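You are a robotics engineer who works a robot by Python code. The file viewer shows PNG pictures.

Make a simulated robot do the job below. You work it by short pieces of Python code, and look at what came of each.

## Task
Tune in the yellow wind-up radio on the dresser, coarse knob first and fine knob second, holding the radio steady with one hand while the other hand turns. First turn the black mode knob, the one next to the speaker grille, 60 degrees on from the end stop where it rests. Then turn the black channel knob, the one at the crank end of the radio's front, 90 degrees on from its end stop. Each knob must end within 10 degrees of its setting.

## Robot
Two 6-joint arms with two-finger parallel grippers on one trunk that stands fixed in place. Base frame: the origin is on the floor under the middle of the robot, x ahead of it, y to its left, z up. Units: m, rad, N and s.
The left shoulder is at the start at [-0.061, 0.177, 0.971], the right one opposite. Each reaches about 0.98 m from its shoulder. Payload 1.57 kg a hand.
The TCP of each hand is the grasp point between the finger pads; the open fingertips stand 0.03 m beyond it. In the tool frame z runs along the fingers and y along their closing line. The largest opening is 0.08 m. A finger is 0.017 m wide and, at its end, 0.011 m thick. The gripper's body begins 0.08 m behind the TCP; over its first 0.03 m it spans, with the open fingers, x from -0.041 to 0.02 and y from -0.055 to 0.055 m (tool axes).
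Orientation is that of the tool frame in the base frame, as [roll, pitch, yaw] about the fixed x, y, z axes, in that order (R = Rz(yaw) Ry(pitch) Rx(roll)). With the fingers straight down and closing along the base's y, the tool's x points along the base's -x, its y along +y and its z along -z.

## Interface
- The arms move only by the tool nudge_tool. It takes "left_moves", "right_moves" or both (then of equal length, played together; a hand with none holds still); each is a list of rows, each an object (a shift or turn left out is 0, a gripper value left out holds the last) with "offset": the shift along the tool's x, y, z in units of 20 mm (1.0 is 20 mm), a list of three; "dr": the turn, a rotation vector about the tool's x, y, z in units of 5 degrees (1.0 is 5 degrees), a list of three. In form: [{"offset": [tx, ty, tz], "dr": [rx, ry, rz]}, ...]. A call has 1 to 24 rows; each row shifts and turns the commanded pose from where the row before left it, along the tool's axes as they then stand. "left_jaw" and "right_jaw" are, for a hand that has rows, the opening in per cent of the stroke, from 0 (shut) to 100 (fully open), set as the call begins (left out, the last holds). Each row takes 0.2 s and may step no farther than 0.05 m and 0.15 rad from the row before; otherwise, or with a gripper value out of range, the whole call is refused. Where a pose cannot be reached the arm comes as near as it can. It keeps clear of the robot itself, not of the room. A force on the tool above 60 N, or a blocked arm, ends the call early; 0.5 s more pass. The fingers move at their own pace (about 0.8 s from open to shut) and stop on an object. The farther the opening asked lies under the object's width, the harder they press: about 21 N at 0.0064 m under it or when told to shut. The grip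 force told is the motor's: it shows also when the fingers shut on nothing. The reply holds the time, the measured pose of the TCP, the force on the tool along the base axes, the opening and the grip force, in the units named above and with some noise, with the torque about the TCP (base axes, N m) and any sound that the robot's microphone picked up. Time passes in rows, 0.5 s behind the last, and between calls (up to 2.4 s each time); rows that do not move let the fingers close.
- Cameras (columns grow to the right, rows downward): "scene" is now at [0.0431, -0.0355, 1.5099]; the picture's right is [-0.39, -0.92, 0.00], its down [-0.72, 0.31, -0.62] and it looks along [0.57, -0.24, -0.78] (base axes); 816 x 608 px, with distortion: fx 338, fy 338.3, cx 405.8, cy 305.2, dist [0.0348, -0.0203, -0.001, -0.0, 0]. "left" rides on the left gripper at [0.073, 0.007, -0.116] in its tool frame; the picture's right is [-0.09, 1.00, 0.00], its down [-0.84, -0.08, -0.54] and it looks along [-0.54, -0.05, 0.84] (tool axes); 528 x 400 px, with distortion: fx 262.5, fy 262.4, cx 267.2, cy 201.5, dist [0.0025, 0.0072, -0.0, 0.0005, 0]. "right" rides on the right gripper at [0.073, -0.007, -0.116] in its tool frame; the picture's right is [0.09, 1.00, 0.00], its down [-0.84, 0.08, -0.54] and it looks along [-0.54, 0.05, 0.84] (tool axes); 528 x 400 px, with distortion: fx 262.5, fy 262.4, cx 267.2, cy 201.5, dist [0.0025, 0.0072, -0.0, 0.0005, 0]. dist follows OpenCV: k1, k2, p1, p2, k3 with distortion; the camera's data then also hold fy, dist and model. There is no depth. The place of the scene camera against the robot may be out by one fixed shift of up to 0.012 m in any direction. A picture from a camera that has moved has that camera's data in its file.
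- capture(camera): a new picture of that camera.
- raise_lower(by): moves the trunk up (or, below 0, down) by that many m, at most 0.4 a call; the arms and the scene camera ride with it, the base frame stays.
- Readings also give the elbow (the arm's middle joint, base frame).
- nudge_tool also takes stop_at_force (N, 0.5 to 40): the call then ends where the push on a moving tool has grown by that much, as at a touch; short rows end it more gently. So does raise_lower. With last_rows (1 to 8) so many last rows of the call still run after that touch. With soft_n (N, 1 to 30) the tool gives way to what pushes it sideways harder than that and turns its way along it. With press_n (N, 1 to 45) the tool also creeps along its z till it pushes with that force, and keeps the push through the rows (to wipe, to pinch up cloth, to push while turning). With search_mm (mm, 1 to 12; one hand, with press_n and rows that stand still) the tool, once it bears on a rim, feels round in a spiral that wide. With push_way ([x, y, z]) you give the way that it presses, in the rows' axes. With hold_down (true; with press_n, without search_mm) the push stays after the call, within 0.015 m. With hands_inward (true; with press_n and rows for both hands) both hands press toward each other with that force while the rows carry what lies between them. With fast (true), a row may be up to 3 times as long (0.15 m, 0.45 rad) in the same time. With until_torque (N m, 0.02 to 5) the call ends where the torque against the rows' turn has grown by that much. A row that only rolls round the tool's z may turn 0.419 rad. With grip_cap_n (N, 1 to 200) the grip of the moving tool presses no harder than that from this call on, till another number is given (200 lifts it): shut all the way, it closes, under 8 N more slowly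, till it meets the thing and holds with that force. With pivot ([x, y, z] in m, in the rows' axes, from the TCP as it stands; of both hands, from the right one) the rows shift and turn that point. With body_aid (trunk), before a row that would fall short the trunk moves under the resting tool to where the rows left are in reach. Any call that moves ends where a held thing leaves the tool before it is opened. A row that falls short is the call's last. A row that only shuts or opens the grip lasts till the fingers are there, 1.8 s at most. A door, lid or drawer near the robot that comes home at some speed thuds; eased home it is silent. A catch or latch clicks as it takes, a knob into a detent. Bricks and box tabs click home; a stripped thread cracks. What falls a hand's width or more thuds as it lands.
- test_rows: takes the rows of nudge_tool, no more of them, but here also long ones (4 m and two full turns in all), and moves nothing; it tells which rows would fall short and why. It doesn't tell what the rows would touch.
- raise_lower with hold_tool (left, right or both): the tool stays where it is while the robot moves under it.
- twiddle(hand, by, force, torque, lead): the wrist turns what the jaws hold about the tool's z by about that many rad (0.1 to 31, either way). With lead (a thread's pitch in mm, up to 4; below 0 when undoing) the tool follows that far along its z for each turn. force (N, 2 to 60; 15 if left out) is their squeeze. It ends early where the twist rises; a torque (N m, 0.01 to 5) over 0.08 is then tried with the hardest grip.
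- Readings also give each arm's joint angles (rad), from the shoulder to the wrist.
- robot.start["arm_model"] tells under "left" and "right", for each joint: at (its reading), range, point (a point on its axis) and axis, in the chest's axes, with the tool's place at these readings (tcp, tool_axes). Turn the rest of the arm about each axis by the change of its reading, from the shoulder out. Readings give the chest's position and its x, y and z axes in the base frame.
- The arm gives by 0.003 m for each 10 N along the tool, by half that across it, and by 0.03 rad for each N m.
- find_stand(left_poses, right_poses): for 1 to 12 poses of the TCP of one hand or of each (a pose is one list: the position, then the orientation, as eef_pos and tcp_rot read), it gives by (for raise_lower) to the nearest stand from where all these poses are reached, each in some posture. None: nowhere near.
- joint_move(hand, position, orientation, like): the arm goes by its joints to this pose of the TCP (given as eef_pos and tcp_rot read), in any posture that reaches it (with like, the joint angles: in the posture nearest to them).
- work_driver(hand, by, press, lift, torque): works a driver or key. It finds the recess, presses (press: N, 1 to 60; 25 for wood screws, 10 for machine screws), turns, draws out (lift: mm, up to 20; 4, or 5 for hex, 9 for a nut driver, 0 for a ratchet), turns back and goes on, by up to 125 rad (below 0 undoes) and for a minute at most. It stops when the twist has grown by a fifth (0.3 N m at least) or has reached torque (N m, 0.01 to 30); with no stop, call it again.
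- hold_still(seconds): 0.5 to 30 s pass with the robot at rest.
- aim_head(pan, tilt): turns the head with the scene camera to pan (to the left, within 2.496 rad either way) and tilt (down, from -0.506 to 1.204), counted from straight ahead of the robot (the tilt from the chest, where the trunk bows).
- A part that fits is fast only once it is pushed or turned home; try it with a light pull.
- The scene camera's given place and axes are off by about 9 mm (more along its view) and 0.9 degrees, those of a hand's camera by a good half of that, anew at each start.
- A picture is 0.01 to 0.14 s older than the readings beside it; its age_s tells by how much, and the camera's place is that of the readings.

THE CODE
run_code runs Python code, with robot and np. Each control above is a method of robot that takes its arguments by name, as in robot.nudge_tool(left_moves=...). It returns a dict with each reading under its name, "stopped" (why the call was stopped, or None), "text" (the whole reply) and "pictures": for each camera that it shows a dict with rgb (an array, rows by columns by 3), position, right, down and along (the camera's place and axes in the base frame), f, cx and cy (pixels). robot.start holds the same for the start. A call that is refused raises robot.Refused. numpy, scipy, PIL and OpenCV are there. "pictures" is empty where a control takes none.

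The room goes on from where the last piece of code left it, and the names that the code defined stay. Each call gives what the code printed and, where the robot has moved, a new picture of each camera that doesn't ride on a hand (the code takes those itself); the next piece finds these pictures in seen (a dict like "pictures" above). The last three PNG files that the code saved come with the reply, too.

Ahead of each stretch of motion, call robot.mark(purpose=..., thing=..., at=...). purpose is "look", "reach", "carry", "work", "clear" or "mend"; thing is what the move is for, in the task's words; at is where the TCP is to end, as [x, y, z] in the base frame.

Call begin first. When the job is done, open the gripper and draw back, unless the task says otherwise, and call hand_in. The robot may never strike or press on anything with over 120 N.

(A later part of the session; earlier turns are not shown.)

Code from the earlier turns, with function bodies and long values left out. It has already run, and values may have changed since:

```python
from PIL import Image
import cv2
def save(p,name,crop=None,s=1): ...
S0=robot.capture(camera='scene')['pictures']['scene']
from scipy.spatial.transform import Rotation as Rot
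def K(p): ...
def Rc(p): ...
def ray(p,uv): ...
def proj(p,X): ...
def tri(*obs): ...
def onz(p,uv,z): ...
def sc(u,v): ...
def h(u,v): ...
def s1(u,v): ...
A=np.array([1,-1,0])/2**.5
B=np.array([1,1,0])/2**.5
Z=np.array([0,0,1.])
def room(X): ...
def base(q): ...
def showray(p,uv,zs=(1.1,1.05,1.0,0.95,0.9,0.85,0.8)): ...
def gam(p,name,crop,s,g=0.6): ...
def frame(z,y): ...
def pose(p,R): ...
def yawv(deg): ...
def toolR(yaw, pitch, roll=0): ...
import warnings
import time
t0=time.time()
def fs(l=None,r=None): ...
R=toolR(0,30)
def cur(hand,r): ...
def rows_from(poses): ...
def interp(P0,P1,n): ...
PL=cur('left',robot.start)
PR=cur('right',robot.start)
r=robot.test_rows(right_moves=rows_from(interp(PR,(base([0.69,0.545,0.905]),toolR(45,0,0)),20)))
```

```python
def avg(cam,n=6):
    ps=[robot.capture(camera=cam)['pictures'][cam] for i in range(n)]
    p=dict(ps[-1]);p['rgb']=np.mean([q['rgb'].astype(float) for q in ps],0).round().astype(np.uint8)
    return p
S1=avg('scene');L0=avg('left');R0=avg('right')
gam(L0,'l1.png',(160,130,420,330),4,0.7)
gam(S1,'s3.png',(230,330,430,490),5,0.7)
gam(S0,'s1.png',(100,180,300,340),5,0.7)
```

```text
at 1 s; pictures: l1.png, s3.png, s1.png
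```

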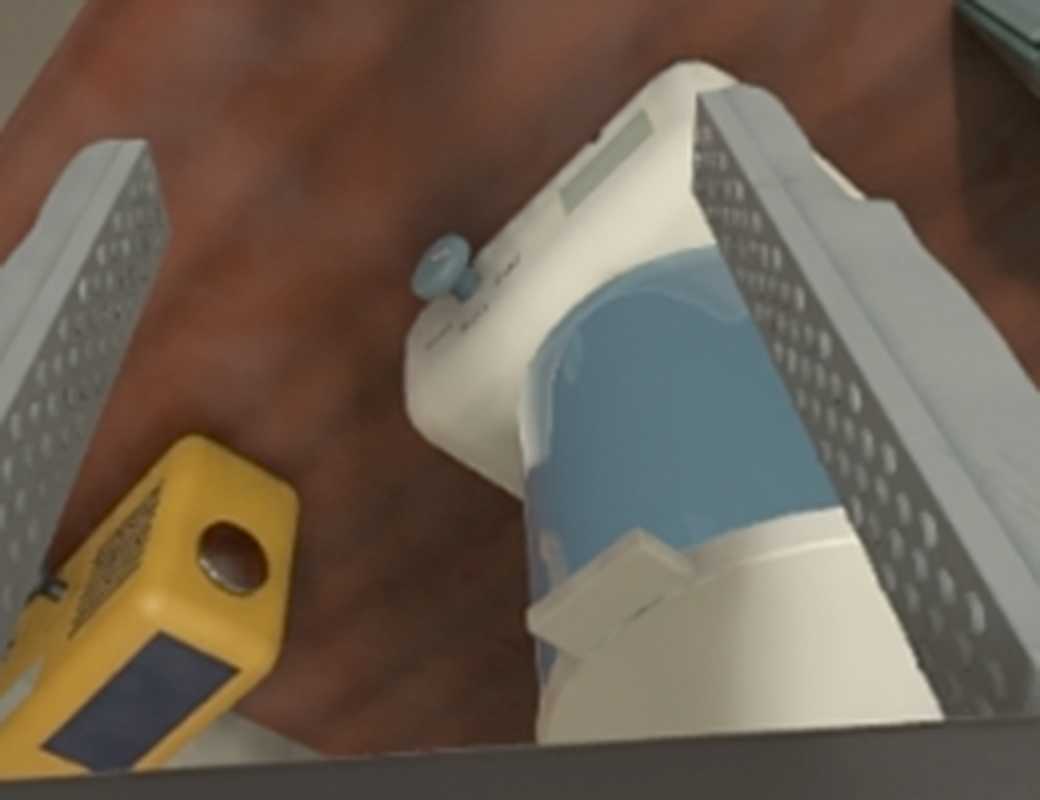

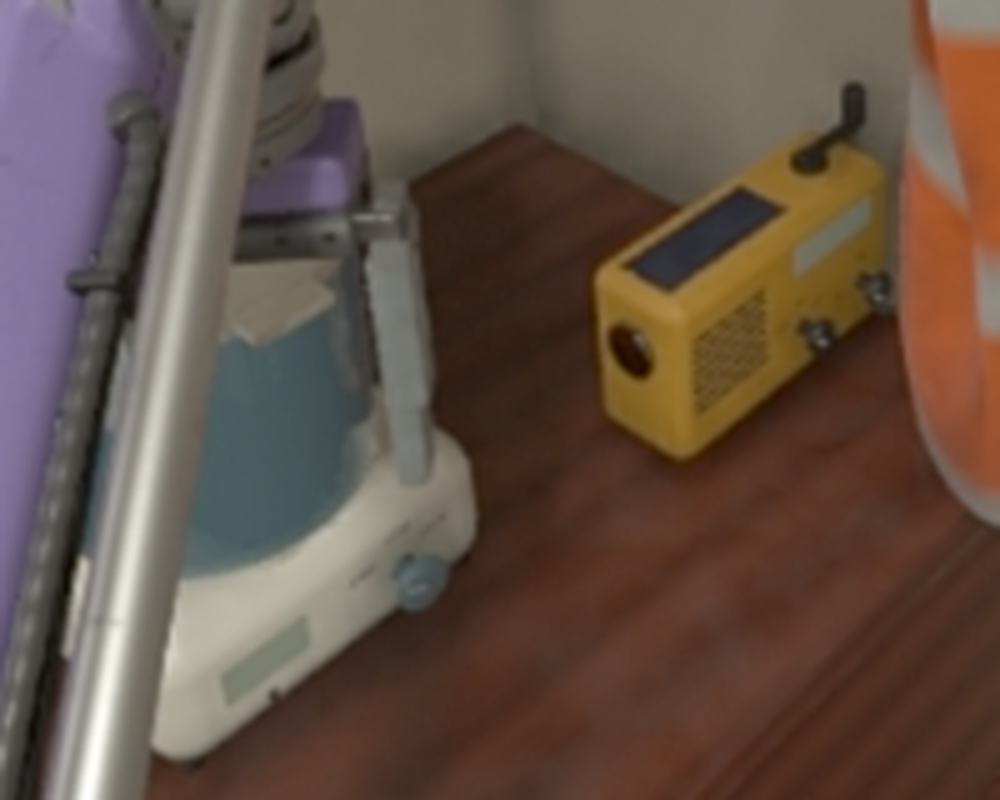

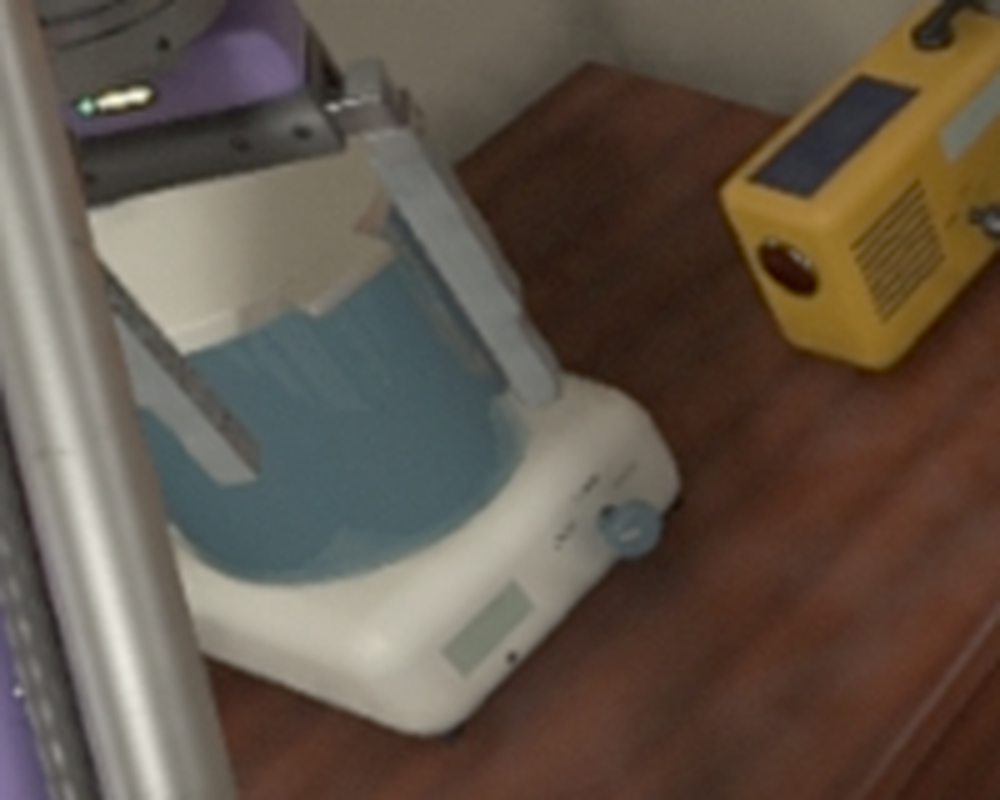

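```python
def cr(x0,y0,s): return lambda u,v:(x0+(u+.5)/s-.5,y0+(v+.5)/s-.5)
l=cr(160,130,4);s3=cr(230,330,5);s0=cr(100,180,5)
def T(name,*o):
    X,e=tri(*o);print(name,room(X),e);return X
T('tab left',(L0,l(640,530)),(S1,s3(255,345)),(S0,s0(315,317)))
T('tab right',(L0,l(530,615)),(S1,s3(335,297)),(S0,s0(395,255)))
T('disp BL',(L0,l(645,110)),(S1,s3(229,706)),(S0,s0(465,677)))
T('disp TR',(L0,l(568,212)),(S1,s3(305,617)),(S0,s0(513,580)))
T('knob',(L0,l(440,265)),(S1,s3(421,587)),(S0,s0(632,532)))
T('lens',(L0,l(233,557)),(S1,s3(631,351)),(S0,s0(786,267)))
T('pFL',(L0,l(161,632)),(S1,s3(670,291)),(S0,s0(808,198)))
T('pBL',(L0,l(237,670)),(S1,s3(624,266)),(S0,s0(746,179)))
T('pFR',(L0,l(41,747)),(S1,s3(784,209)),(S0,s0(920,91)))
T('grille BL',(L0,l(163,482)),(S1,s3(697,414)),(S0,s0(882,323)))
T('grille TR',(L0,l(68,637)),(S1,s3(766,286)),(S0,s0(921,178)))
print('base corners',[room(onz(S0,s0(*p),0.88)) for p in [(440,738),(680,490)]])
print('tank base',[room(onz(S0,s0(*p),0.935)) for p in [(180,545),(290,587),(420,555),(510,480),(525,420)]])
print('lid rim',[room(onz(L0,l(*p),1.06)) for p in [(840,510),(700,548),(560,660),(537,740)]])
print('book',[room(onz(L0,h(*p),0.89)) for p in [(530,103),(662,205),(733,105),(592,0)]])
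print('green',[room(onz(L0,h(*p),0.88)) for p in [(800,260),(947,125)]])
```

```text
tab left [0.3382 0.6171 1.0762] [0.0075, 0.0062, 0.0025]
tab right [0.3844 0.6271 1.0677] [0.0073, 0.0066, 0.0013]
disp BL [0.2907 0.6045 0.9172] [0.0069, 0.005, 0.0047]
disp TR [0.3318 0.6047 0.9351] [0.0075, 0.0049, 0.0044]
knob [0.3852 0.5935 0.9159] [0.0067, 0.005, 0.0032]
lens [0.5424 0.6122 0.9439] [0.008, 0.0057, 0.0028]
pFL [0.5603 0.5973 0.9796] [0.0076, 0.0064, 0.0017]
pBL [0.5615 0.635  0.9784] [0.0073, 0.0055, 0.002]
pFR [0.6529 0.5957 0.983 ] [0.0068, 0.0065, 0.0024]
grille BL [0.5553 0.5767 0.9102] [0.0073, 0.0065, 0.0021]
grille TR [0.6174 0.5794 0.9567] [0.0083, 0.007, 0.0026]
base corners [array([0.2765, 0.6216, 0.88  ]), array([0.4393, 0.6236, 0.88  ])]
tank base [array([0.2954, 0.751 , 0.935 ]), array([0.2952, 0.6871, 0.935 ]), array([0.3307, 0.6491, 0.935 ]), array([0.3815, 0.6454, 0.935 ]), array([0.4149, 0.6668, 0.935 ])]
lid rim [array([0.3018, 0.6607, 1.06  ]), array([0.334 , 0.6435, 1.06  ]), array([0.3905, 0.6466, 1.06  ]), array([0.4224, 0.6672, 1.06  ])]
book [array([0.2367, 0.467 , 0.89  ]), array([0.2262, 0.5719, 0.89  ]), array([0.1595, 0.5621, 0.89  ]), array([0.1771, 0.4622, 0.89  ])]
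green [array([0.189 , 0.6797, 0.88  ]), array([0.0799, 0.6775, 0.88  ])]
at 1 s; pictures: none, as the robot has not moved
```

```python
st=robot.start
for nm,p,P in (('L',L0,PL),('R',R0,PR)):
    pts=np.array([[sx*0.0085,sy*0.04,zz] for sy in(-1,1) for sx in (1,-1) for zz in (0.03,0,-0.03,-0.06)])
    uv=proj(p,P[0]+pts@P[1].T)
    im=cv2.resize(np.clip((p['rgb']/255.)**0.7*255,0,255).astype(np.uint8),None,fx=3,fy=3,interpolation=cv2.INTER_CUBIC)
    for u,v in uv: cv2.circle(im,(int((u+.5)*3),int((v+.5)*3)),3,(255,0,0),-1)
    Image.fromarray(im).crop((150,380,1500,1100)).save(nm+'c.png')
    print(nm,np.c_[pts,uv][::4])
    print(P[1].T@(p['position']-P[0]),P[1].T@Rc(p))
```

```text
L [[  0.0085  -0.04     0.03   202.3867 166.4871]
 [ -0.0085  -0.04     0.03   208.295  190.2823]
 [  0.0085   0.04     0.03   333.8941 155.2392]
 [ -0.0085   0.04     0.03   332.6613 180.2369]]
[ 0.074   0.0059 -0.1169] [[-0.0918 -0.836  -0.541 ]
 [ 0.9958 -0.0774 -0.0495]
 [-0.0004 -0.5433  0.8395]]
R [[  0.0085  -0.04     0.03   203.0855 155.3254]
 [ -0.0085  -0.04     0.03   204.1762 180.4615]
 [  0.0085   0.04     0.03   335.3085 166.6454]
 [ -0.0085   0.04     0.03   329.1913 190.6059]]
[ 0.0733 -0.0074 -0.1161] [[ 0.0915 -0.8368 -0.5397]
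 [ 0.9958  0.078   0.0481]
 [ 0.0018 -0.5419  0.8405]]
at 1 s; pictures: Lc.png, Rc.png
```

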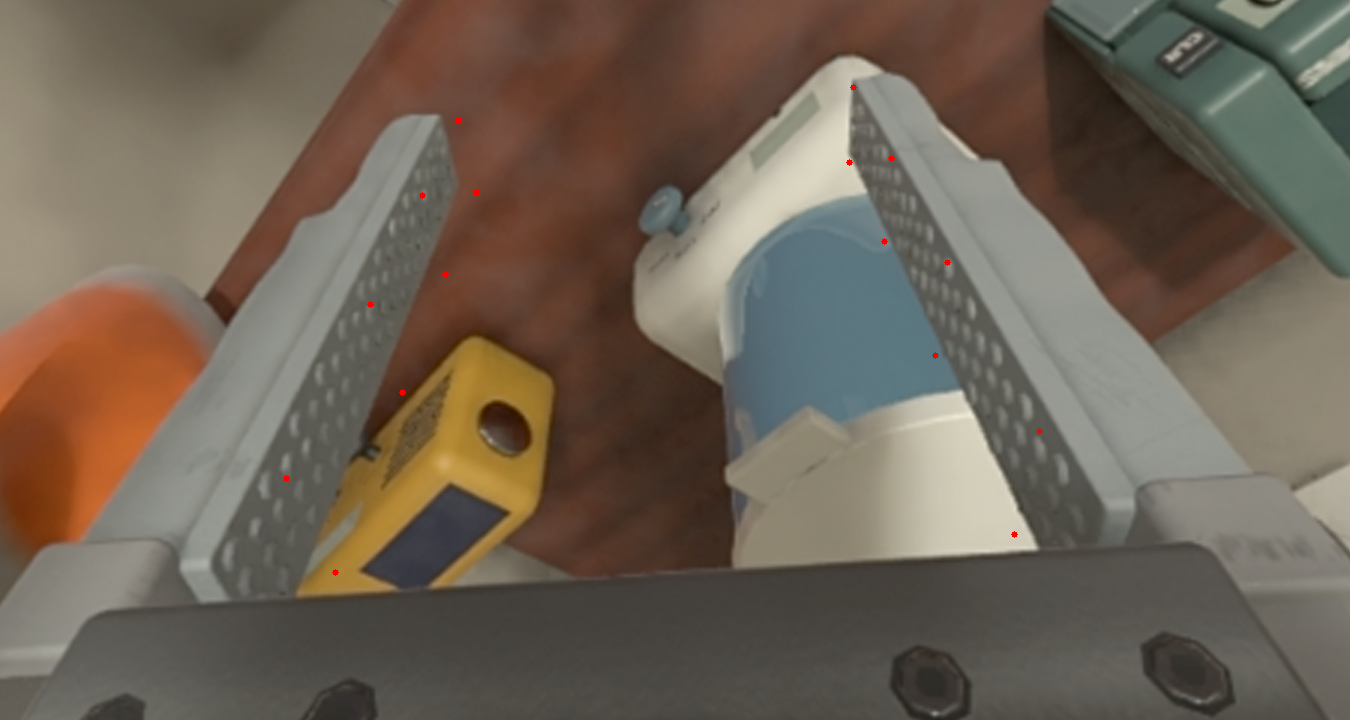

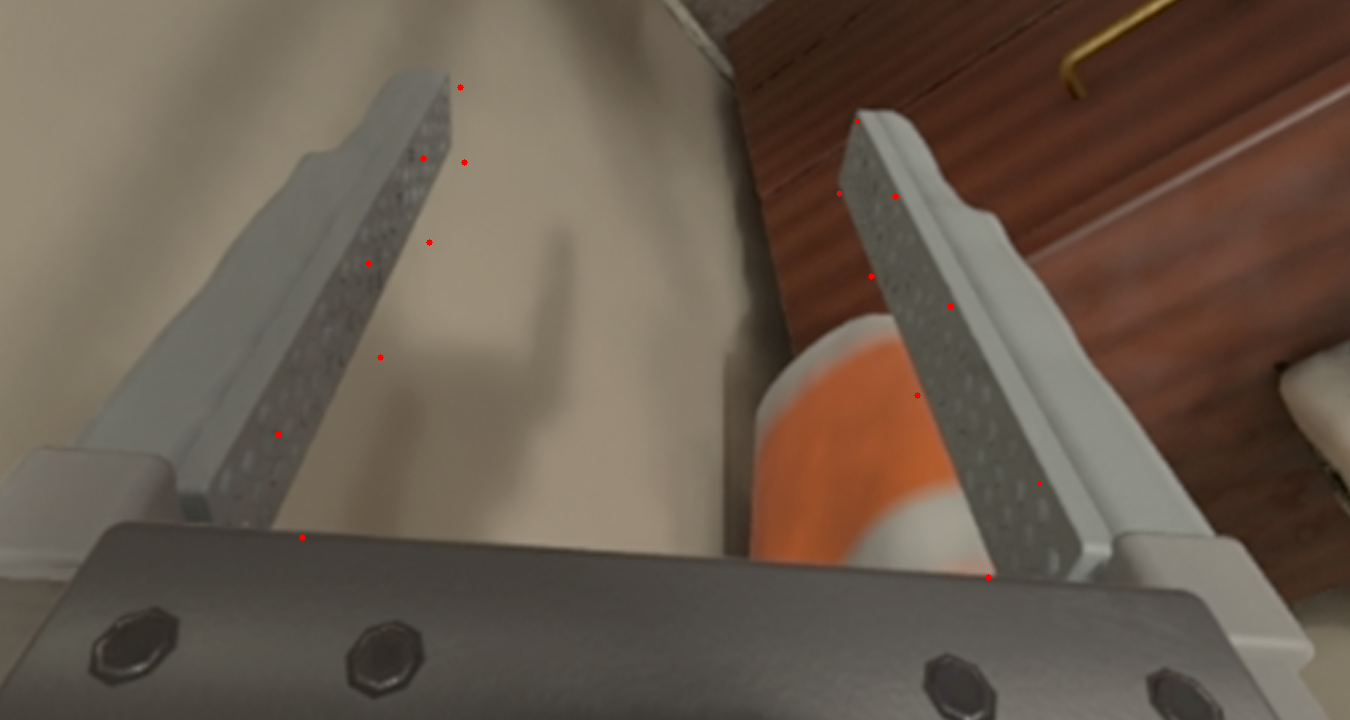

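```python
def overlay(p,name,crop,s,lines=(),pts=(),g=0.7):
    im=np.clip((p['rgb']/255.)**g*255,0,255).astype(np.uint8)[crop[1]:crop[3],crop[0]:crop[2]]
    im=cv2.resize(im,None,fx=s,fy=s,interpolation=cv2.INTER_CUBIC)
    f=lambda X:((proj(p,X)-crop[:2]+.5)*s-.5)
    for L,c in lines: cv2.polylines(im,[np.round(f(L)*16).astype(np.int32)],False,c,1,cv2.LINE_AA,4)
    for X in pts: cv2.circle(im,tuple(int(round(v)) for v in f(X)[0]),3,(255,0,0),-1)
    Image.fromarray(im).save(name)
def circ(c,ax,r,n=40):
    ax=np.array(ax,float);ax/=np.linalg.norm(ax);u=np.cross(ax,[0.3,0.5,0.8]);u/=np.linalg.norm(u);v=np.cross(ax,u)
    t=np.linspace(0,2*np.pi,n+1);return np.array(c)+r*(np.outer(np.cos(t),u)+np.outer(np.sin(t),v))
CA=np.array(st['chest axes']).T;CP=np.array(st['chest position'])
am=st['arm_model']['right']
W=CP+CA@am['point'][5];W1=CP+CA@am['point'][4];ax5=CA@am['axis'][5];ax4=CA@am['axis'][4]
print(W,W1,CP+CA@am['tcp'])
ls=[(circ(W+ax5*s_*0.035,ax5,0.04),(255,0,0)) for s_ in(-1,1)]+[(circ(W1+ax4*d,ax4,0.04),(0,255,0)) for d in (0,0.05)]+[(circ(PR[0]+Z*d,Z,0.035),(0,255,255)) for d in (0.12,0.155)]
overlay(S1,'a.png',(510,230,730,450),4.5,ls,[W,W1,PR[0],R0['position']])
overlay(S0,'b.png',(400,0,630,230),4.5,ls,[W,W1,PR[0],R0['position']])
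gam(S1,'c.png',(160,240,360,440),5,0.7)
for th,off in ((30,0),(35,0),(40,0),(45,0),(50,0)):
    r=robot.test_rows(left_moves=rows_from(interp(PL,(base([0.565,0.612,0.96]),toolR(-45+off,th)),20)));print(th,r['text'])
```

```text
[ 0.4864 -0.32    1.3761] [ 0.3918 -0.2911  1.3911] [ 0.4864 -0.32    1.1561]
30 left hand would fall short: row 20 (row 20: the arm is stretched; short by 0.015 m and 0.052 rad; the last pose is in reach with the trunk moved by 0.05 m; with body_aid the robot looks for a place from which the rows are in reach)
35 left hand would fall short: row 18, 19, 20 (row 18: the arm is stretched; short by 0.007 m and 0.017 rad; the last pose is in reach with the trunk moved by 0.05 m; with body_aid the robot looks for a place from which the rows are in reach)
40 left hand would fall short: row 16, 17, 18, 19, 20 (row 16: the arm is stretched; short by 0.009 m and 0.017 rad; the last pose is in reach with the trunk moved by 0.05 m; with body_aid the robot looks for a place from which the rows are in reach)
45 left hand would fall short: row 13, 14, 16, 17, 18, 19, 20 (row 13: the arm is stretched; short by 0.01 m and 0.035 rad; no clear posture reaches the last pose from here; with body_aid the robot looks for a place from which the rows are in reach)
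50 left hand would fall short: row 10, 11, 13, 14, 16, 17, 18, 19, 20 (row 10: the arm is stretched; short by 0.011 m and 0.017 rad; no clear posture reaches the last pose from here; with body_aid the robot looks for a place from which the rows are in reach)
at 1 s; pictures: scene, a.png, b.png, c.png
```

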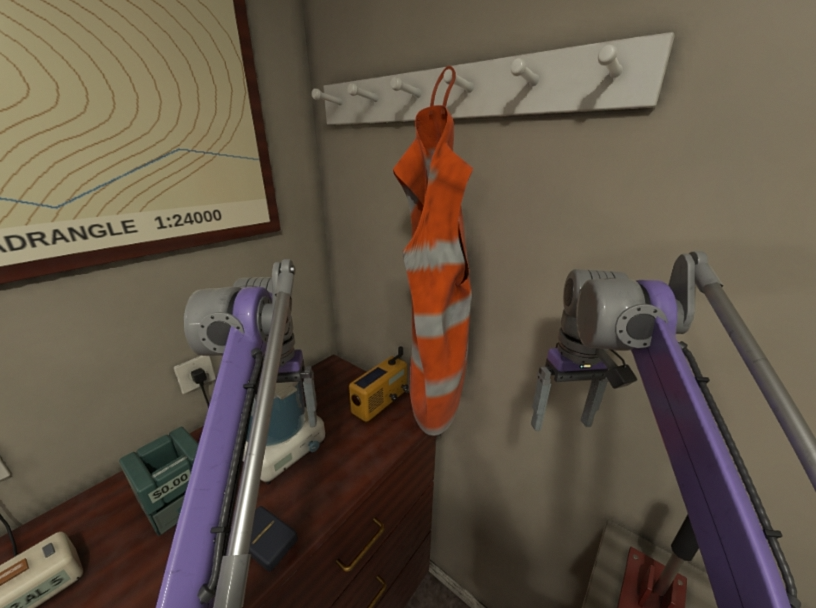

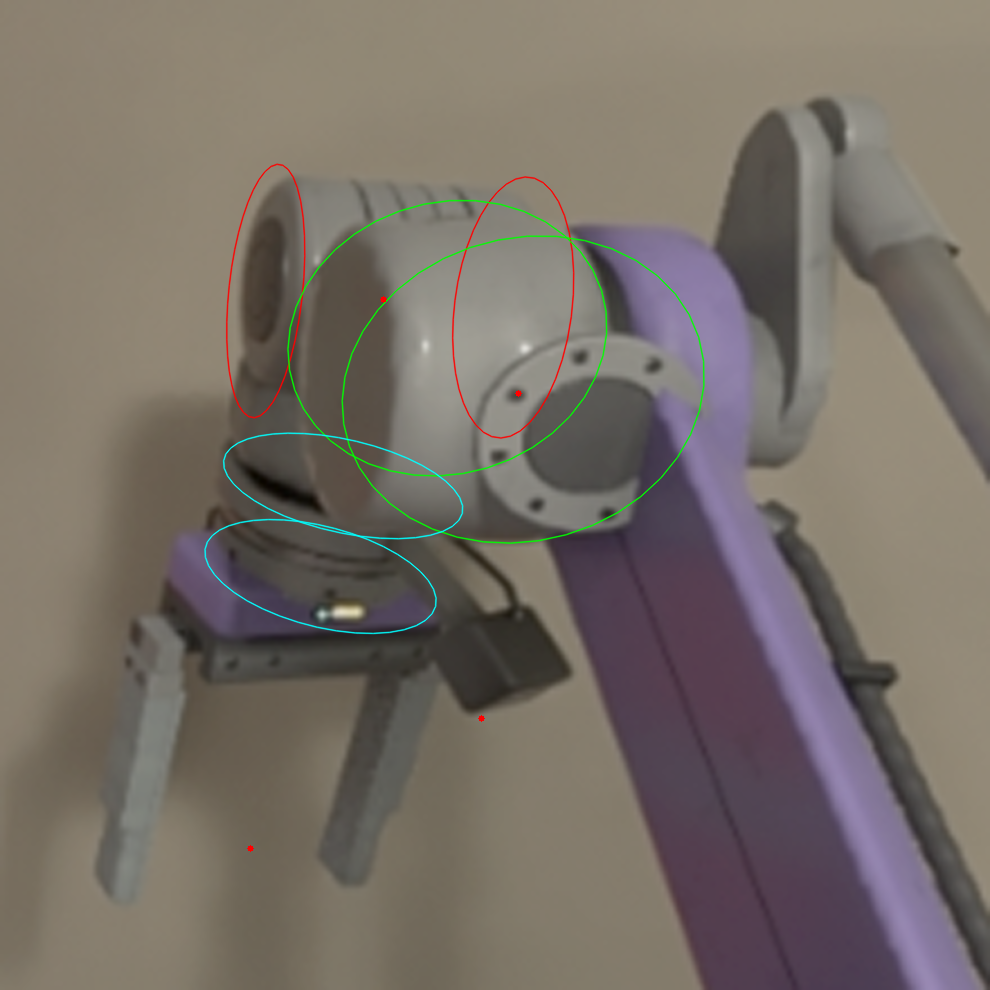

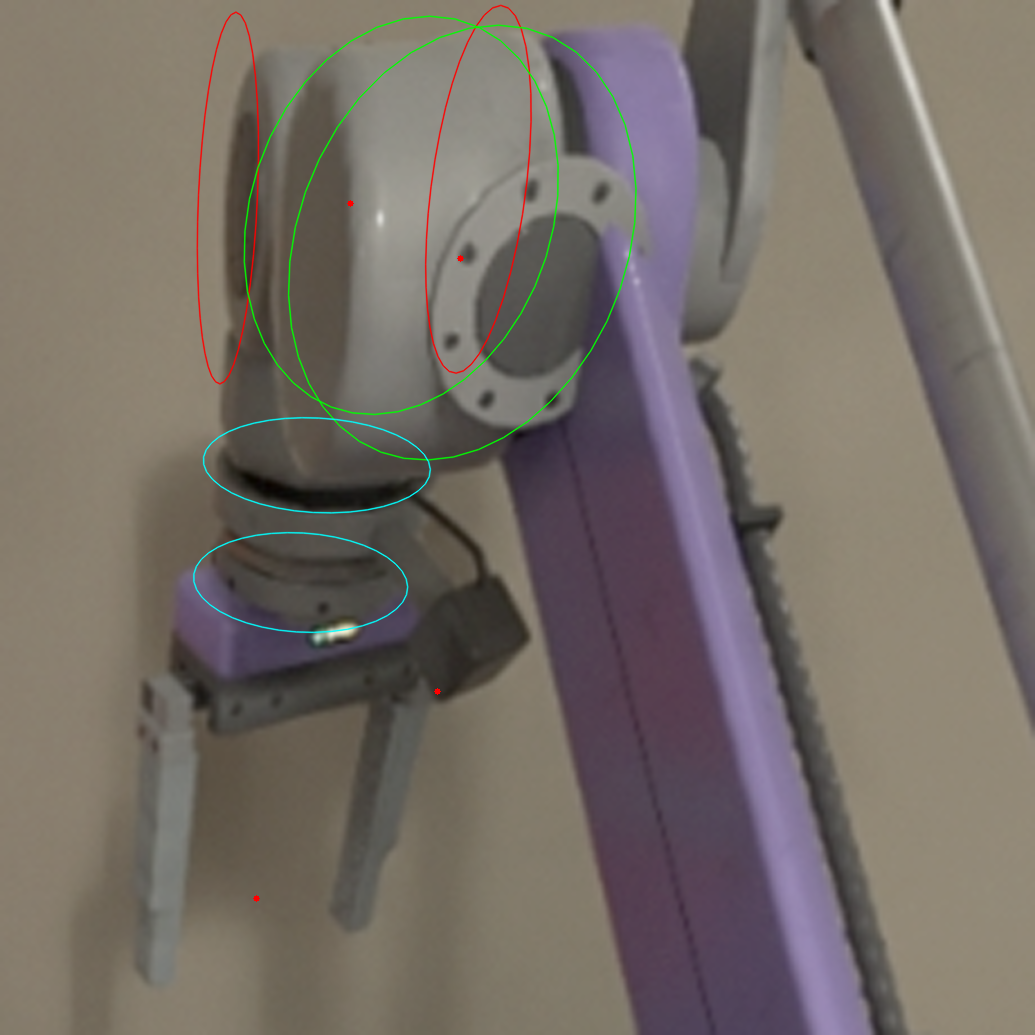

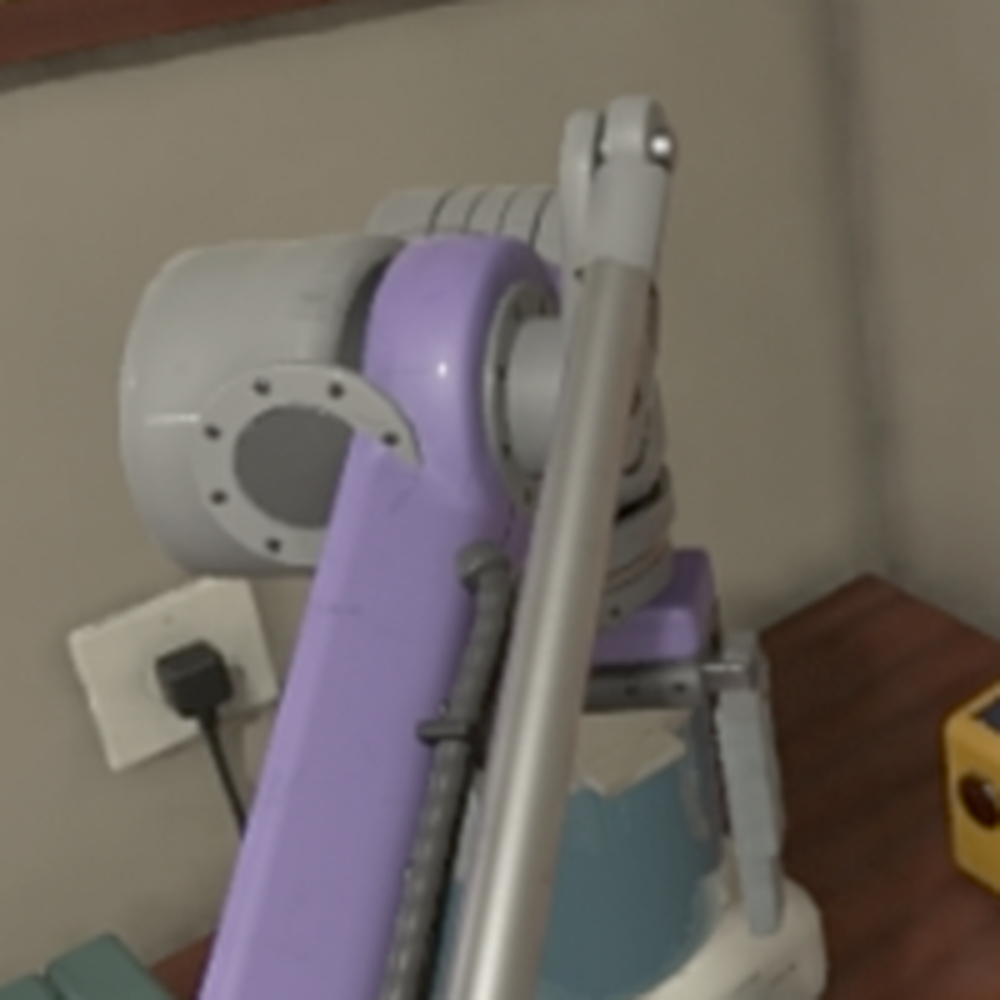

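```python
from scipy.optimize import least_squares
S0['cam']='S';S1['cam']='S';L0['cam']='L';R0['cam']='R'
CAL={c:np.zeros(6) for c in 'SLR'}
def fix(p,cal=None):
    c=(cal or CAL)[p['cam']];q=dict(p);R=Rc(p)
    q['position']=np.array(p['position'])+R@c[:3]
    R2=R@Rot.from_rotvec(c[3:]).as_matrix();q['right'],q['down'],q['along']=R2.T
    return q
lc=lambda u,v:((u+150+.5)/3-.5,(v+380+.5)/3-.5)
aa=cr(510,230,4.5);bb=cr(400,0,4.5);v1=cr(280,100,3);v0=cr(180,0,2.5);lv=cr(0,150,4)
F={'tabL':[(L0,l(640,530)),(S1,s3(255,345)),(S0,s0(315,317))],
'tabR':[(L0,l(530,615)),(S1,s3(335,297)),(S0,s0(395,255))],
'dBL':[(L0,l(645,110)),(S1,s3(229,706)),(S0,s0(465,677))],
'dTR':[(L0,l(568,212)),(S1,s3(305,617)),(S0,s0(513,580))],
'aknob':[(L0,l(440,265)),(S1,s3(421,587)),(S0,s0(632,532)),(R0,h(1022,485))],
'lens':[(L0,l(233,557)),(S1,s3(631,351)),(S0,s0(786,267))],
'pFL':[(L0,l(161,632)),(S1,s3(670,291)),(S0,s0(808,198))],
'pBL':[(L0,l(237,670)),(S1,s3(624,266)),(S0,s0(746,179))],
'pFR':[(L0,l(41,747)),(S1,s3(784,209)),(S0,s0(920,91))],
'gBL':[(L0,l(163,482)),(S1,s3(697,414)),(S0,s0(882,323))],
'gTR':[(L0,l(68,637)),(S1,s3(766,286)),(S0,s0(921,178))],
'h1':[(S0,s1(642,590)),(L0,h(369,228)),(R0,h(812,295))],
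'h2':[(S0,s1(584,681)),(L0,h(432,124)),(R0,h(924,230))],
'vs1':[(L0,lv(170,490)),(S1,v1(440,892)),(S0,v0(372,533))],
'vs2':[(L0,lv(65,615)),(S1,v1(436,852)),(S0,v0(364,490))],
'vs3':[(S1,v1(405,643)),(S0,v0(275,287))],
'vs4':[(S1,v1(487,640)),(S0,v0(358,273))],
'vs5':[(S1,v1(541,551)),(S0,v0(393,158))],
}
# known points: own fingertips
def tp(P,v): return P[0]+P[1]@np.array(v)
KN=[(L0,PL,(1,-1),lc(440,114)),(L0,PL,(-1,-1),lc(458,186)),(L0,PL,(1,1),lc(853,78)),(L0,PL,(-1,1),lc(850,153)),
(R0,PR,(1,-1),lc(450,73)),(R0,PR,(-1,-1),lc(452,146)),(R0,PR,(1,1),lc(859,109)),(R0,PR,(-1,1),lc(839,180))]
KS=[(S1,tp(PR,(0,0.046,0.03)),aa(117,887)),(S1,tp(PR,(0,-0.046,0.03)),aa(343,872)),(S0,tp(PR,(0,0.046,0.03)),bb(154,972)),(S0,tp(PR,(0,-0.046,0.03)),bb(350,917)),
(S0,tp(PL,(0,-0.046,0.03)),s0(535,390)),(S0,tp(PL,(0,0.046,0.03)),s0(240,468)),(S1,tp(PL,(0,-0.046,0.03)),s3(415,470))]
def bundle():
    names=list(F)
    X0=np.concatenate([tri(*[(fix(p),uv) for p,uv in F[n]])[0] for n in names])
    def res(x):
        cal={c:x[6*i:6*i+6] for i,c in enumerate('SLR')};g=x[18]
        r=[cal['S']/np.r_[[.006]*3,[.01]*3],cal['L']/np.r_[[.003]*3,[.006]*3],cal['R']/np.r_[[.003]*3,[.006]*3],[g/0.001]]
        for i,n in enumerate(names):
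            for p,uv in F[n]: r.append((proj(fix(p,cal),x[19+3*i:22+3*i])[0]-uv)/0.7)
        for p,P,(sx,sy),uv,*w in KN: r.append((proj(fix(p,cal),tp(P,(sx*.0085,sy*((w[0]/2 if w else .04)+g),.03)))[0]-uv)/0.7)
        for p,X,uv in KS: r.append((proj(fix(p,cal),X)[0]-uv)/1.2)
        return np.concatenate(r)
    s=least_squares(res,np.r_[CAL['S'],CAL['L'],CAL['R'],0,X0],loss='soft_l1',x_scale=0.01)
    for i,c in enumerate('SLR'): CAL[c]=s.x[6*i:6*i+6];print(c,CAL[c])
    print('gap',s.x[18],'cost',s.cost,len(s.fun)-len(s.x))
    out={n:s.x[19+3*i:22+3*i] for i,n in enumerate(names)}
    for n in names: print(n,room(out[n]),np.round([np.linalg.norm(proj(fix(p),out[n])[0]-uv) for p,uv in F[n]],1))
    return out
PT=bundle()
```

```text
S [-0.0045  0.0018 -0.0062 -0.0105  0.0016  0.0013]
L [ 0.0011  0.001   0.0022 -0.0015  0.0036  0.0074]
R [ 0.0006  0.0029 -0.0005  0.0001  0.003  -0.0063]
gap 0.0013720120163762744 cost 20.74827680013113 80
tabL [0.332  0.6174 1.0732] [0.1 0.3 0.2]
tabR [0.3724 0.6186 1.0719] [0.1 0.6 0.3]
dBL [0.2895 0.6204 0.8936] [0.5 0.6 0.2]
dTR [0.3314 0.6182 0.9148] [0.3 0.4 0.5]
aknob [0.3843 0.6024 0.901 ] [0.3 0.7 0.4 0.6]
lens [0.5341 0.611  0.9407] [0.1 0.2 0.3]
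pFL [0.5503 0.5945 0.9778] [0.1 0.3 0.1]
pBL [0.5497 0.6302 0.9788] [0.  0.3 0.2]
pFR [0.6419 0.592  0.9812] [0.  0.6 0.4]
gBL [0.5493 0.5774 0.9043] [0.2 0.  0.4]
gTR [0.6083 0.5775 0.9532] [0.4 0.5 0.3]
h1 [0.4264 0.4221 0.7242] [0.8 0.3 1.4]
h2 [0.3104 0.4206 0.7283] [1.  0.3 0.4]
vs1 [0.5743 0.4065 1.0342] [0.3 1.1 0.4]
vs2 [0.5753 0.4088 1.0751] [0.1 2.7 1. ]
vs3 [0.5744 0.4442 1.2364] [0.6 0.4]
vs4 [0.6158 0.4001 1.2369] [0.3 0.2]
vs5 [0.6581 0.3836 1.2978] [0.3 0.2]
at 1 s; pictures: none, as the robot has not moved
```

```python
L1_,L2_=0.3432,0.3168
RT=np.array([[0,0,1],[0,1,0],[-1,0,0.]])
def Rx(a): return Rot.from_euler('x',a).as_matrix()
def Ry(a): return Rot.from_euler('y',a).as_matrix()
def Rz(a): return Rot.from_euler('z',a).as_matrix()
def fk(hand,q,full=False):
    s=1 if hand=='left' else -1
    sh=np.array([0.03,s*0.1766,0]);Q=Rz(s*q[0])
    el=sh+Q@[L1_*np.sin(q[1]),0,L1_*np.cos(q[1])];w1=el+Q@[L2_*np.sin(q[3]),0,L2_*np.cos(q[3])];w=w1+Q@[0.1,0,0]
    R=Q@Rx(-s*q[4])@Ry(q[5])@Rx(-s*q[6])@RT
    p=w+0.22*R[:,2]
    if full: return [CP+CA@v for v in (sh,el,w1,w,p)],CA@R,CA@Q
    return CP+CA@p,CA@R
def ik(hand,P,q0):
    idx=[0,1,3,4,5,6]
    def res(x):
        q=np.zeros(7);q[idx]=x;p,R=fk(hand,q)
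        return np.r_[p-P[0],0.2*Rot.from_matrix(R.T@P[1]).as_rotvec()]
    s=least_squares(res,np.array(q0)[idx]);q=np.zeros(7);q[idx]=s.x
    if np.linalg.norm(s.fun)>1e-3: print('IK miss',np.linalg.norm(s.fun))
    return q
for hd,P in (('left',PL),('right',PR)):
    p,R=fk(hd,st[hd+'_joint angles']);print(p-P[0],Rot.from_matrix(R.T@P[1]).as_rotvec())
ZT=0.875
def dbox(X,lo,hi):
    d=np.maximum(np.array(lo)-X,X-np.array(hi));return np.linalg.norm(np.maximum(d,0),axis=1)+np.minimum(d.max(1),0)
def dcyl(X,c,r,z0,z1):
    d=np.c_[np.linalg.norm(X[:,:2]-c,axis=1)-r,np.maximum(z0-X[:,2],X[:,2]-z1)];return np.linalg.norm(np.maximum(d,0),axis=1)+np.minimum(d.max(1),0)
OBS={'dresser':lambda X:dbox(X,[-0.6,0.43,0],[0.73,0.93,ZT]),
'abase':lambda X:dbox(X,[0.26,0.615,0.87],[0.44,0.80,0.94]),
'aknob':lambda X:dbox(X,[0.37,0.595,0.88],[0.40,0.62,0.92]),
'tank':lambda X:dcyl(X,[0.352,0.705],0.074,0.9,1.16),
'tab':lambda X:dbox(X,[0.33,0.616,1.062],[0.375,0.65,1.08]),
'vest':lambda X:dbox(X,[0.575,0.36,0.87],[0.76,0.50,1.7]),
'wall':lambda X:0.745-X[:,0],
'book':lambda X:dbox(X,[0.15,0.455,0.87],[0.24,0.575,0.895]),
'green':lambda X:dbox(X,[0.05,0.66,0.87],[0.2,0.85,1.02])}
def spheres(hand,q,w=0.08):
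    (sh,el,w1,wr,p),R,Q=fk(hand,q,True);S=[]
    for t in np.linspace(0,1,6):
        c=el+(w1-el)*t;S+=[(c,0.05),(c-Q[:,1]*0.045,0.04),(c-Q[:,1]*0.06+Q[:,2]*0.06,0.025)]
    S+=[((w1+wr)/2,0.04),(wr,0.045)]
    T_=[((0,0,-0.17),0.036),((0,0,-0.135),0.036),((0.078,0,-0.128),0.024)]
    for y in(-0.043,0,0.043):
        for x in (-0.03,0.009): T_.append(((x,y,-0.095),0.017))
    for sy in(-1,1):
        for z in (0.022,0,-0.025,-0.05,-0.07): T_.append(((0,sy*(w/2+0.007),z),0.0105))
    S+=[(p+R@np.array(v),r) for v,r in T_]
    return room(np.array([s[0] for s in S])),np.array([s[1] for s in S])
def clear(hand,qs,w=0.08):
    out={}
    for i,q in enumerate(qs):
        X,r=spheres(hand,q,w)
        for n,f in OBS.items():
            d=f(X)-r;j=int(d.argmin())
            if n not in out or d[j]<out[n][0]: out[n]=(round(float(d[j]),3),i,j)
    return out
qL=np.array(st['left_joint angles']);qR=np.array(st['right_joint angles'])
for phi in (6,8,10,12):
  for th in (12,18):
    G=(base([0.558,0.611,0.94]),toolR(-45+phi,th,180))
    q=ik('left',G,[0,1.1,0,1.7,-1.4,0.6,-1.7])
    print(phi,th,q,clear('left',[q]))
```

```text
[ 0.0003 -0.0005  0.0013] [-0.0003  0.0003  0.0002]
[0.0004 0.0004 0.    ] [-0.0027  0.0007  0.0001]
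6 12 [-0.0061  1.0387  0.      1.7212 -1.7108 -0.6647 -1.5596] {'dresser': (0.038, 0, 27), 'abase': (-0.003, 0, 21), 'aknob': (0.019, 0, 21), 'tank': (-0.002, 0, 19), 'tab': (0.036, 0, 19), 'vest': (0.055, 0, 35), 'wall': (0.15, 0, 34), 'book': (0.062, 0, 15), 'green': (0.109, 0, 15)}
6 18 [-0.0113  1.0312  0.      1.656  -1.8813 -0.6678 -1.4247] {'dresser': (0.048, 0, 34), 'abase': (-0.003, 0, 23), 'aknob': (0.033, 0, 21), 'tank': (-0.003, 0, 19), 'tab': (0.015, 0, 19), 'vest': (0.055, 0, 35), 'wall': (0.151, 0, 34), 'book': (0.085, 0, 15), 'green': (0.111, 0, 15)}
8 12 [-0.0145  1.0192  0.      1.7419 -1.7133 -0.6222 -1.5496] {'dresser': (0.038, 0, 23), 'abase': (-0.003, 0, 23), 'aknob': (0.019, 0, 21), 'tank': (0.005, 0, 19), 'tab': (0.039, 0, 19), 'vest': (0.055, 0, 35), 'wall': (0.149, 0, 34), 'book': (0.062, 0, 15), 'green': (0.115, 0, 15)}
8 18 [-0.0196  1.0106  0.      1.6774 -1.8933 -0.6272 -1.4028] {'dresser': (0.048, 0, 34), 'abase': (-0.004, 0, 23), 'aknob': (0.033, 0, 21), 'tank': (0.004, 0, 19), 'tab': (0.019, 0, 19), 'vest': (0.055, 0, 35), 'wall': (0.149, 0, 34), 'book': (0.085, 0, 15), 'green': (0.117, 0, 15)}
10 12 [-0.0233  1.0017  0.      1.7604 -1.7167 -0.5794 -1.5388] {'dresser': (0.038, 0, 23), 'abase': (-0.004, 0, 23), 'aknob': (0.02, 0, 21), 'tank': (0.012, 0, 19), 'tab': (0.042, 0, 19), 'vest': (0.055, 0, 35), 'wall': (0.147, 0, 34), 'book': (0.062, 0, 15), 'green': (0.122, 0, 15)}
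10 18 [-0.0281  0.9922  0.      1.6964 -1.9077 -0.5865 -1.3786] {'dresser': (0.048, 0, 34), 'abase': (-0.005, 0, 23), 'aknob': (0.034, 0, 21), 'tank': (0.011, 0, 19), 'tab': (0.023, 0, 19), 'vest': (0.055, 0, 35), 'wall': (0.148, 0, 34), 'book': (0.085, 0, 15), 'green': (0.123, 0, 15)}
12 12 [-0.0324  0.986   0.      1.7771 -1.7213 -0.5363 -1.527 ] {'dresser': (0.038, 0, 23), 'abase': (-0.005, 0, 23), 'aknob': (0.021, 0, 21), 'tank': (0.02, 0, 19), 'tab': (0.046, 0, 19), 'vest': (0.055, 0, 35), 'wall': (0.146, 0, 34), 'book': (0.062, 0, 15), 'green': (0.128, 0, 15)}
12 18 [-0.0369  0.9758  0.      1.7134 -1.9251 -0.5457 -1.3516] {'dresser': (0.048, 0, 34), 'abase': (-0.005, 0, 23), 'aknob': (0.035, 0, 21), 'tank': (0.019, 0, 19), 'tab': (0.028, 0, 19), 'vest': (0.055, 0, 35), 'wall': (0.146, 0, 34), 'book': (0.085, 0, 15), 'green': (0.129, 0, 15)}
at 1 s; pictures: none, as the robot has not moved
```

```python
def TF(name,*o):
    X,e=tri(*[(fix(p),uv) for p,uv in o]);print(name,room(X),e);return X
TF('table corner',(R0,h(302,185)),(S0,(497,292)),(S1,(608,521)))
TF('lever',(S0,(547,290)),(S1,(682,553)))
def ease(n,r=0.18):
    t=(np.arange(n)+.5)/n;v=np.minimum(1,np.minimum(t,1-t)/r);s=np.r_[0,np.cumsum(v)];return s/s[-1]
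def jpath(hand,qa,qb,n): return [qa+(qb-qa)*s for s in ease(n)]
def stats(rows): return max(np.linalg.norm(r['offset'])*.02 for r in rows),max(np.radians(np.linalg.norm(r['dr'])*5) for r in rows)
PreL=(base([0.475,0.575,0.975]),toolR(-45+22,15,180))
PreR=(base([0.40,0.35,0.925]),toolR(45,5,180-30))
qLa=ik('left',PreL,[0,0.9,0,1.8,1.4,0.5,1.6]);qRa=ik('right',PreR,[0,0.6,0,2.3,1.6,0.8,1.2])
print(qLa,qRa)
pl=jpath('left',qL,qLa,24);pr=jpath('right',qR,qRa,24)
print(clear('left',pl));print(clear('right',pr))
rl=rows_from([PL]+[fk('left',q) for q in pl[1:]]);rr=rows_from([PR]+[fk('right',q) for q in pr[1:]])
print(stats(rl),stats(rr))
for a,b in list(zip(pl,pr))[::3]: print(room(fk('left',a)[0]),room(fk('right',b)[0]))
print(robot.test_rows(left_moves=rl,right_moves=rr)['text'])
```

```text
table corner [ 0.7536 -0.0011  0.7518] [0.0017, 0.0082, 0.0086]
lever [ 0.6223 -0.1005  0.9345] [0.0012, 0.0012]
[-0.0397  0.6211  0.      1.9746  1.2423  0.3682  1.8169] [0.0329 0.4813 0.     2.5512 1.6044 0.8151 0.9129]
{'dresser': (0.079, 24, 27), 'abase': (0.029, 24, 30), 'aknob': (0.037, 24, 23), 'tank': (0.03, 19, 23), 'tab': (0.021, 17, 23), 'vest': (0.054, 19, 34), 'wall': (0.212, 15, 29), 'book': (0.097, 24, 19), 'green': (0.136, 21, 19)}
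{'dresser': (0.042, 19, 29), 'abase': (0.203, 17, 34), 'aknob': (0.199, 18, 34), 'tank': (0.241, 18, 34), 'tab': (0.245, 17, 34), 'vest': (0.025, 10, 34), 'wall': (0.1, 5, 23), 'book': (0.136, 24, 29), 'green': (0.32, 24, 29)}
(np.float64(0.026059838324908033), np.float64(0.15841690802256506)) (np.float64(0.03420302354469793), np.float64(0.12764777858696974))
[0.2769 0.5045 1.139 ] [0.5707 0.1179 1.1558]
[0.3021 0.5081 1.1237] [0.5745 0.1475 1.1315]
[0.3649 0.5169 1.0882] [0.5744 0.2217 1.0714]
[0.4211 0.526  1.0585] [0.5592 0.2878 1.0178]
[0.4626 0.5359 1.0357] [0.5316 0.3362 0.9765]
[0.4871 0.5473 1.0172] [0.4953 0.3641 0.9476]
[0.4933 0.5598 1.    ] [0.4542 0.3707 0.9308]
[0.4827 0.5712 0.9824] [0.4145 0.3586 0.925 ]
[0.475 0.575 0.975] [0.4   0.35  0.925]
every row is in reach
at 1 s; pictures: scene
```

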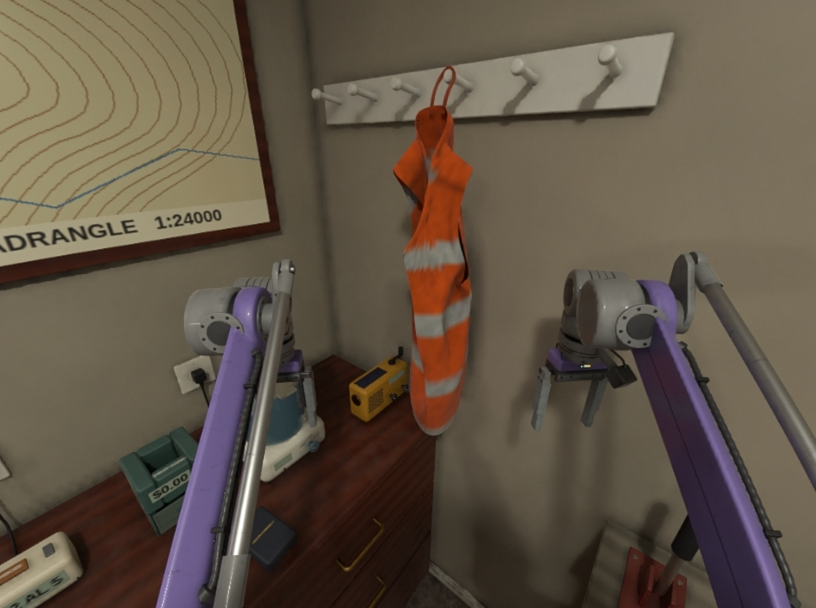

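```python
def ikpath(hand,Ps,q):
    out=[]
    for P in Ps: q=ik(hand,P,q);out.append(q)
    return out
ss=ease(24,0.11)
PsL=[(PL[0]+(PreL[0]-PL[0])*s-B*0.012*np.sin(np.pi*s**1.5),fk('left',qL+(qLa-qL)*s)[1]) for s in ss];PsL[0]=PL
ss=ease(24,0.18)
PsR=[(PR[0]+(PreR[0]-PR[0])*s,fk('right',qR+(qRa-qR)*s)[1]) for s in ss];PsR[0]=PR
pl=ikpath('left',PsL,qL);pr=ikpath('right',PsR,qR)
print(clear('left',pl));print(clear('right',pr))
print(np.array(pl)[::4]);print(np.array(pr)[::4])
rl=rows_from(PsL);rr=rows_from(PsR);print(stats(rl),stats(rr))
print(robot.test_rows(left_moves=rl,right_moves=rr)['text'])
```

```text
{'dresser': (0.079, 24, 27), 'abase': (0.029, 24, 30), 'aknob': (0.037, 24, 23), 'tank': (0.031, 19, 23), 'tab': (0.016, 17, 23), 'vest': (0.064, 24, 34), 'wall': (0.222, 24, 34), 'book': (0.097, 24, 19), 'green': (0.128, 20, 19)}
{'dresser': (0.054, 24, 29), 'abase': (0.231, 24, 34), 'aknob': (0.215, 24, 29), 'tank': (0.251, 24, 29), 'tab': (0.266, 24, 34), 'vest': (0.105, 16, 34), 'wall': (0.106, 0, 23), 'book': (0.136, 24, 29), 'green': (0.32, 24, 29)}
[[-0.0292  0.6072  0.      0.9062 -0.0052  1.4143  0.0291]
 [ 0.0102  0.5005  0.      1.0757  0.1646  1.2884  0.2131]
 [ 0.0515  0.4107  0.      1.3025  0.4249  1.1198  0.5025]
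 [ 0.0647  0.3835  0.      1.5252  0.679   0.9513  0.8238]
 [ 0.0467  0.4228  0.      1.7336  0.9112  0.76    1.1776]
 [ 0.0018  0.5256  0.      1.9009  1.1167  0.5362  1.5544]
 [-0.0397  0.6211  0.      1.9746  1.2423  0.3682  1.8169]]
[[ 0.295   0.3861  0.      1.0162  0.0477  1.4206 -0.2993]
 [ 0.3032  0.2864  0.      1.1521  0.1986  1.369  -0.218 ]
 [ 0.3127  0.1538  0.      1.43    0.5348  1.288  -0.0259]
 [ 0.2911  0.1131  0.      1.7288  0.8614  1.2128  0.2152]
 [ 0.2232  0.179   0.      2.0598  1.1678  1.0979  0.5008]
 [ 0.1039  0.3637  0.      2.4045  1.462   0.9181  0.7926]
 [ 0.0329  0.4813  0.      2.5512  1.6044  0.8151  0.9129]]
(np.float64(0.013200287196163452), np.float64(0.14606756401301785)) (np.float64(0.018754358039826013), np.float64(0.12764777858696974))
every row is in reach
at 1 s; pictures: scene
```

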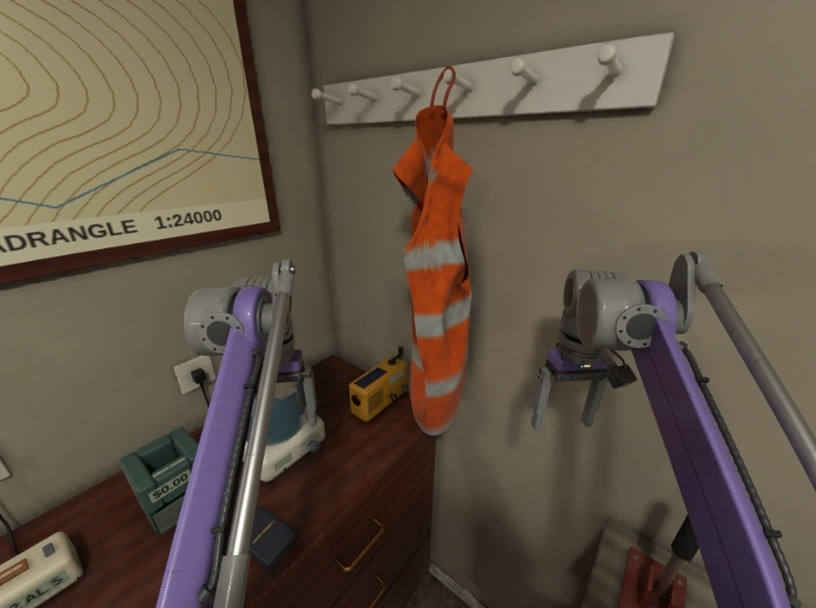

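```python
ss=ease(24,0.11)
PsL=[(PL[0]+(PreL[0]-PL[0])*s+(A*0.02-B*0.025)*np.sin(np.pi*s**1.5),fk('left',qL+(qLa-qL)*s)[1]) for s in ss];PsL[0]=PL
pl=ikpath('left',PsL,qL);c=clear('left',pl);print(c)
assert min(v[0] for v in c.values())>0.025
rl=rows_from(PsL)
assert 'every row' in robot.test_rows(left_moves=rl,right_moves=rr)['text']
robot.mark(purpose='reach',thing='yellow wind-up radio',at=[float(v) for v in base([0.555,0.611,0.953])])
st=robot.nudge_tool(left_moves=rl,right_moves=rr,left_jaw=100,right_jaw=45)
CMD={'left':PsL[-1],'right':PsR[-1]}
def rep(st):
    print('stopped:',st['stopped'])
    print('\n'.join(x for x in st['text'].split('\n') if not any(k in x for k in('elbow','tcp_rot','chest axes','head pan','trunk travel'))))
    for hd in CMD:
        P=cur(hd,st);print(hd,'room',room(P[0]),'err',room(P[0]-CMD[hd][0]),np.degrees(Rot.from_matrix(CMD[hd][1].T@P[1]).as_rotvec()).round(2))
rep(st)
def snap(cam,n=6):
    p=avg(cam,n);p['cam']=cam[0].upper();return p
L1=snap('left');R1=snap('right');S2=snap('scene')
gam(L1,'l.png',(0,0,528,400),2,0.7);gam(R1,'r.png',(0,0,528,400),2,0.7);gam(S2,'s.png',(230,330,430,490),5,0.7)
```

```text
{'dresser': (0.079, 24, 27), 'abase': (0.029, 24, 30), 'aknob': (0.037, 24, 23), 'tank': (0.035, 24, 24), 'tab': (0.027, 18, 23), 'vest': (0.064, 24, 34), 'wall': (0.222, 24, 34), 'book': (0.097, 24, 19), 'green': (0.136, 21, 19)}
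stopped: None
time: 6.6
left_eef_pos: [0.7413, 0.0695, 0.9744]
left_ft_force: [0.3, -1.0, 1.0]
left_wrist_torque: [-0.02, 0.02, 0.0]
left_grip_width: 0.0802
left_gripper_force: 0.2
left_joint angles: [-0.042, 0.62, 0.0, 1.97, 1.236, 0.367, 1.827]
right_eef_pos: [0.5294, -0.0347, 0.9242]
right_ft_force: [0.7, 0.1, 0.2]
right_wrist_torque: [-0.04, 0.0, -0.01]
right_grip_width: 0.0357
right_gripper_force: 0.1
right_joint angles: [0.031, 0.483, 0.0, 2.553, 1.604, 0.819, 0.908]
left joints allow a turn about the tool's z of: [4.712, -1.222]
right joints allow a turn about the tool's z of: [2.094, -3.84]
chest position: [-0.0903, 0.0006, 0.9766]
left room [0.475  0.5733 0.9744] err [ 0.     -0.0017 -0.0006] [-0.03 -0.06 -0.17]
right room [0.3989 0.3498 0.9242] err [-0.0011 -0.0002 -0.0008] [ 0.06  0.09 -0.29]
at 7 s; pictures: scene, l.png, r.png, s.png
```

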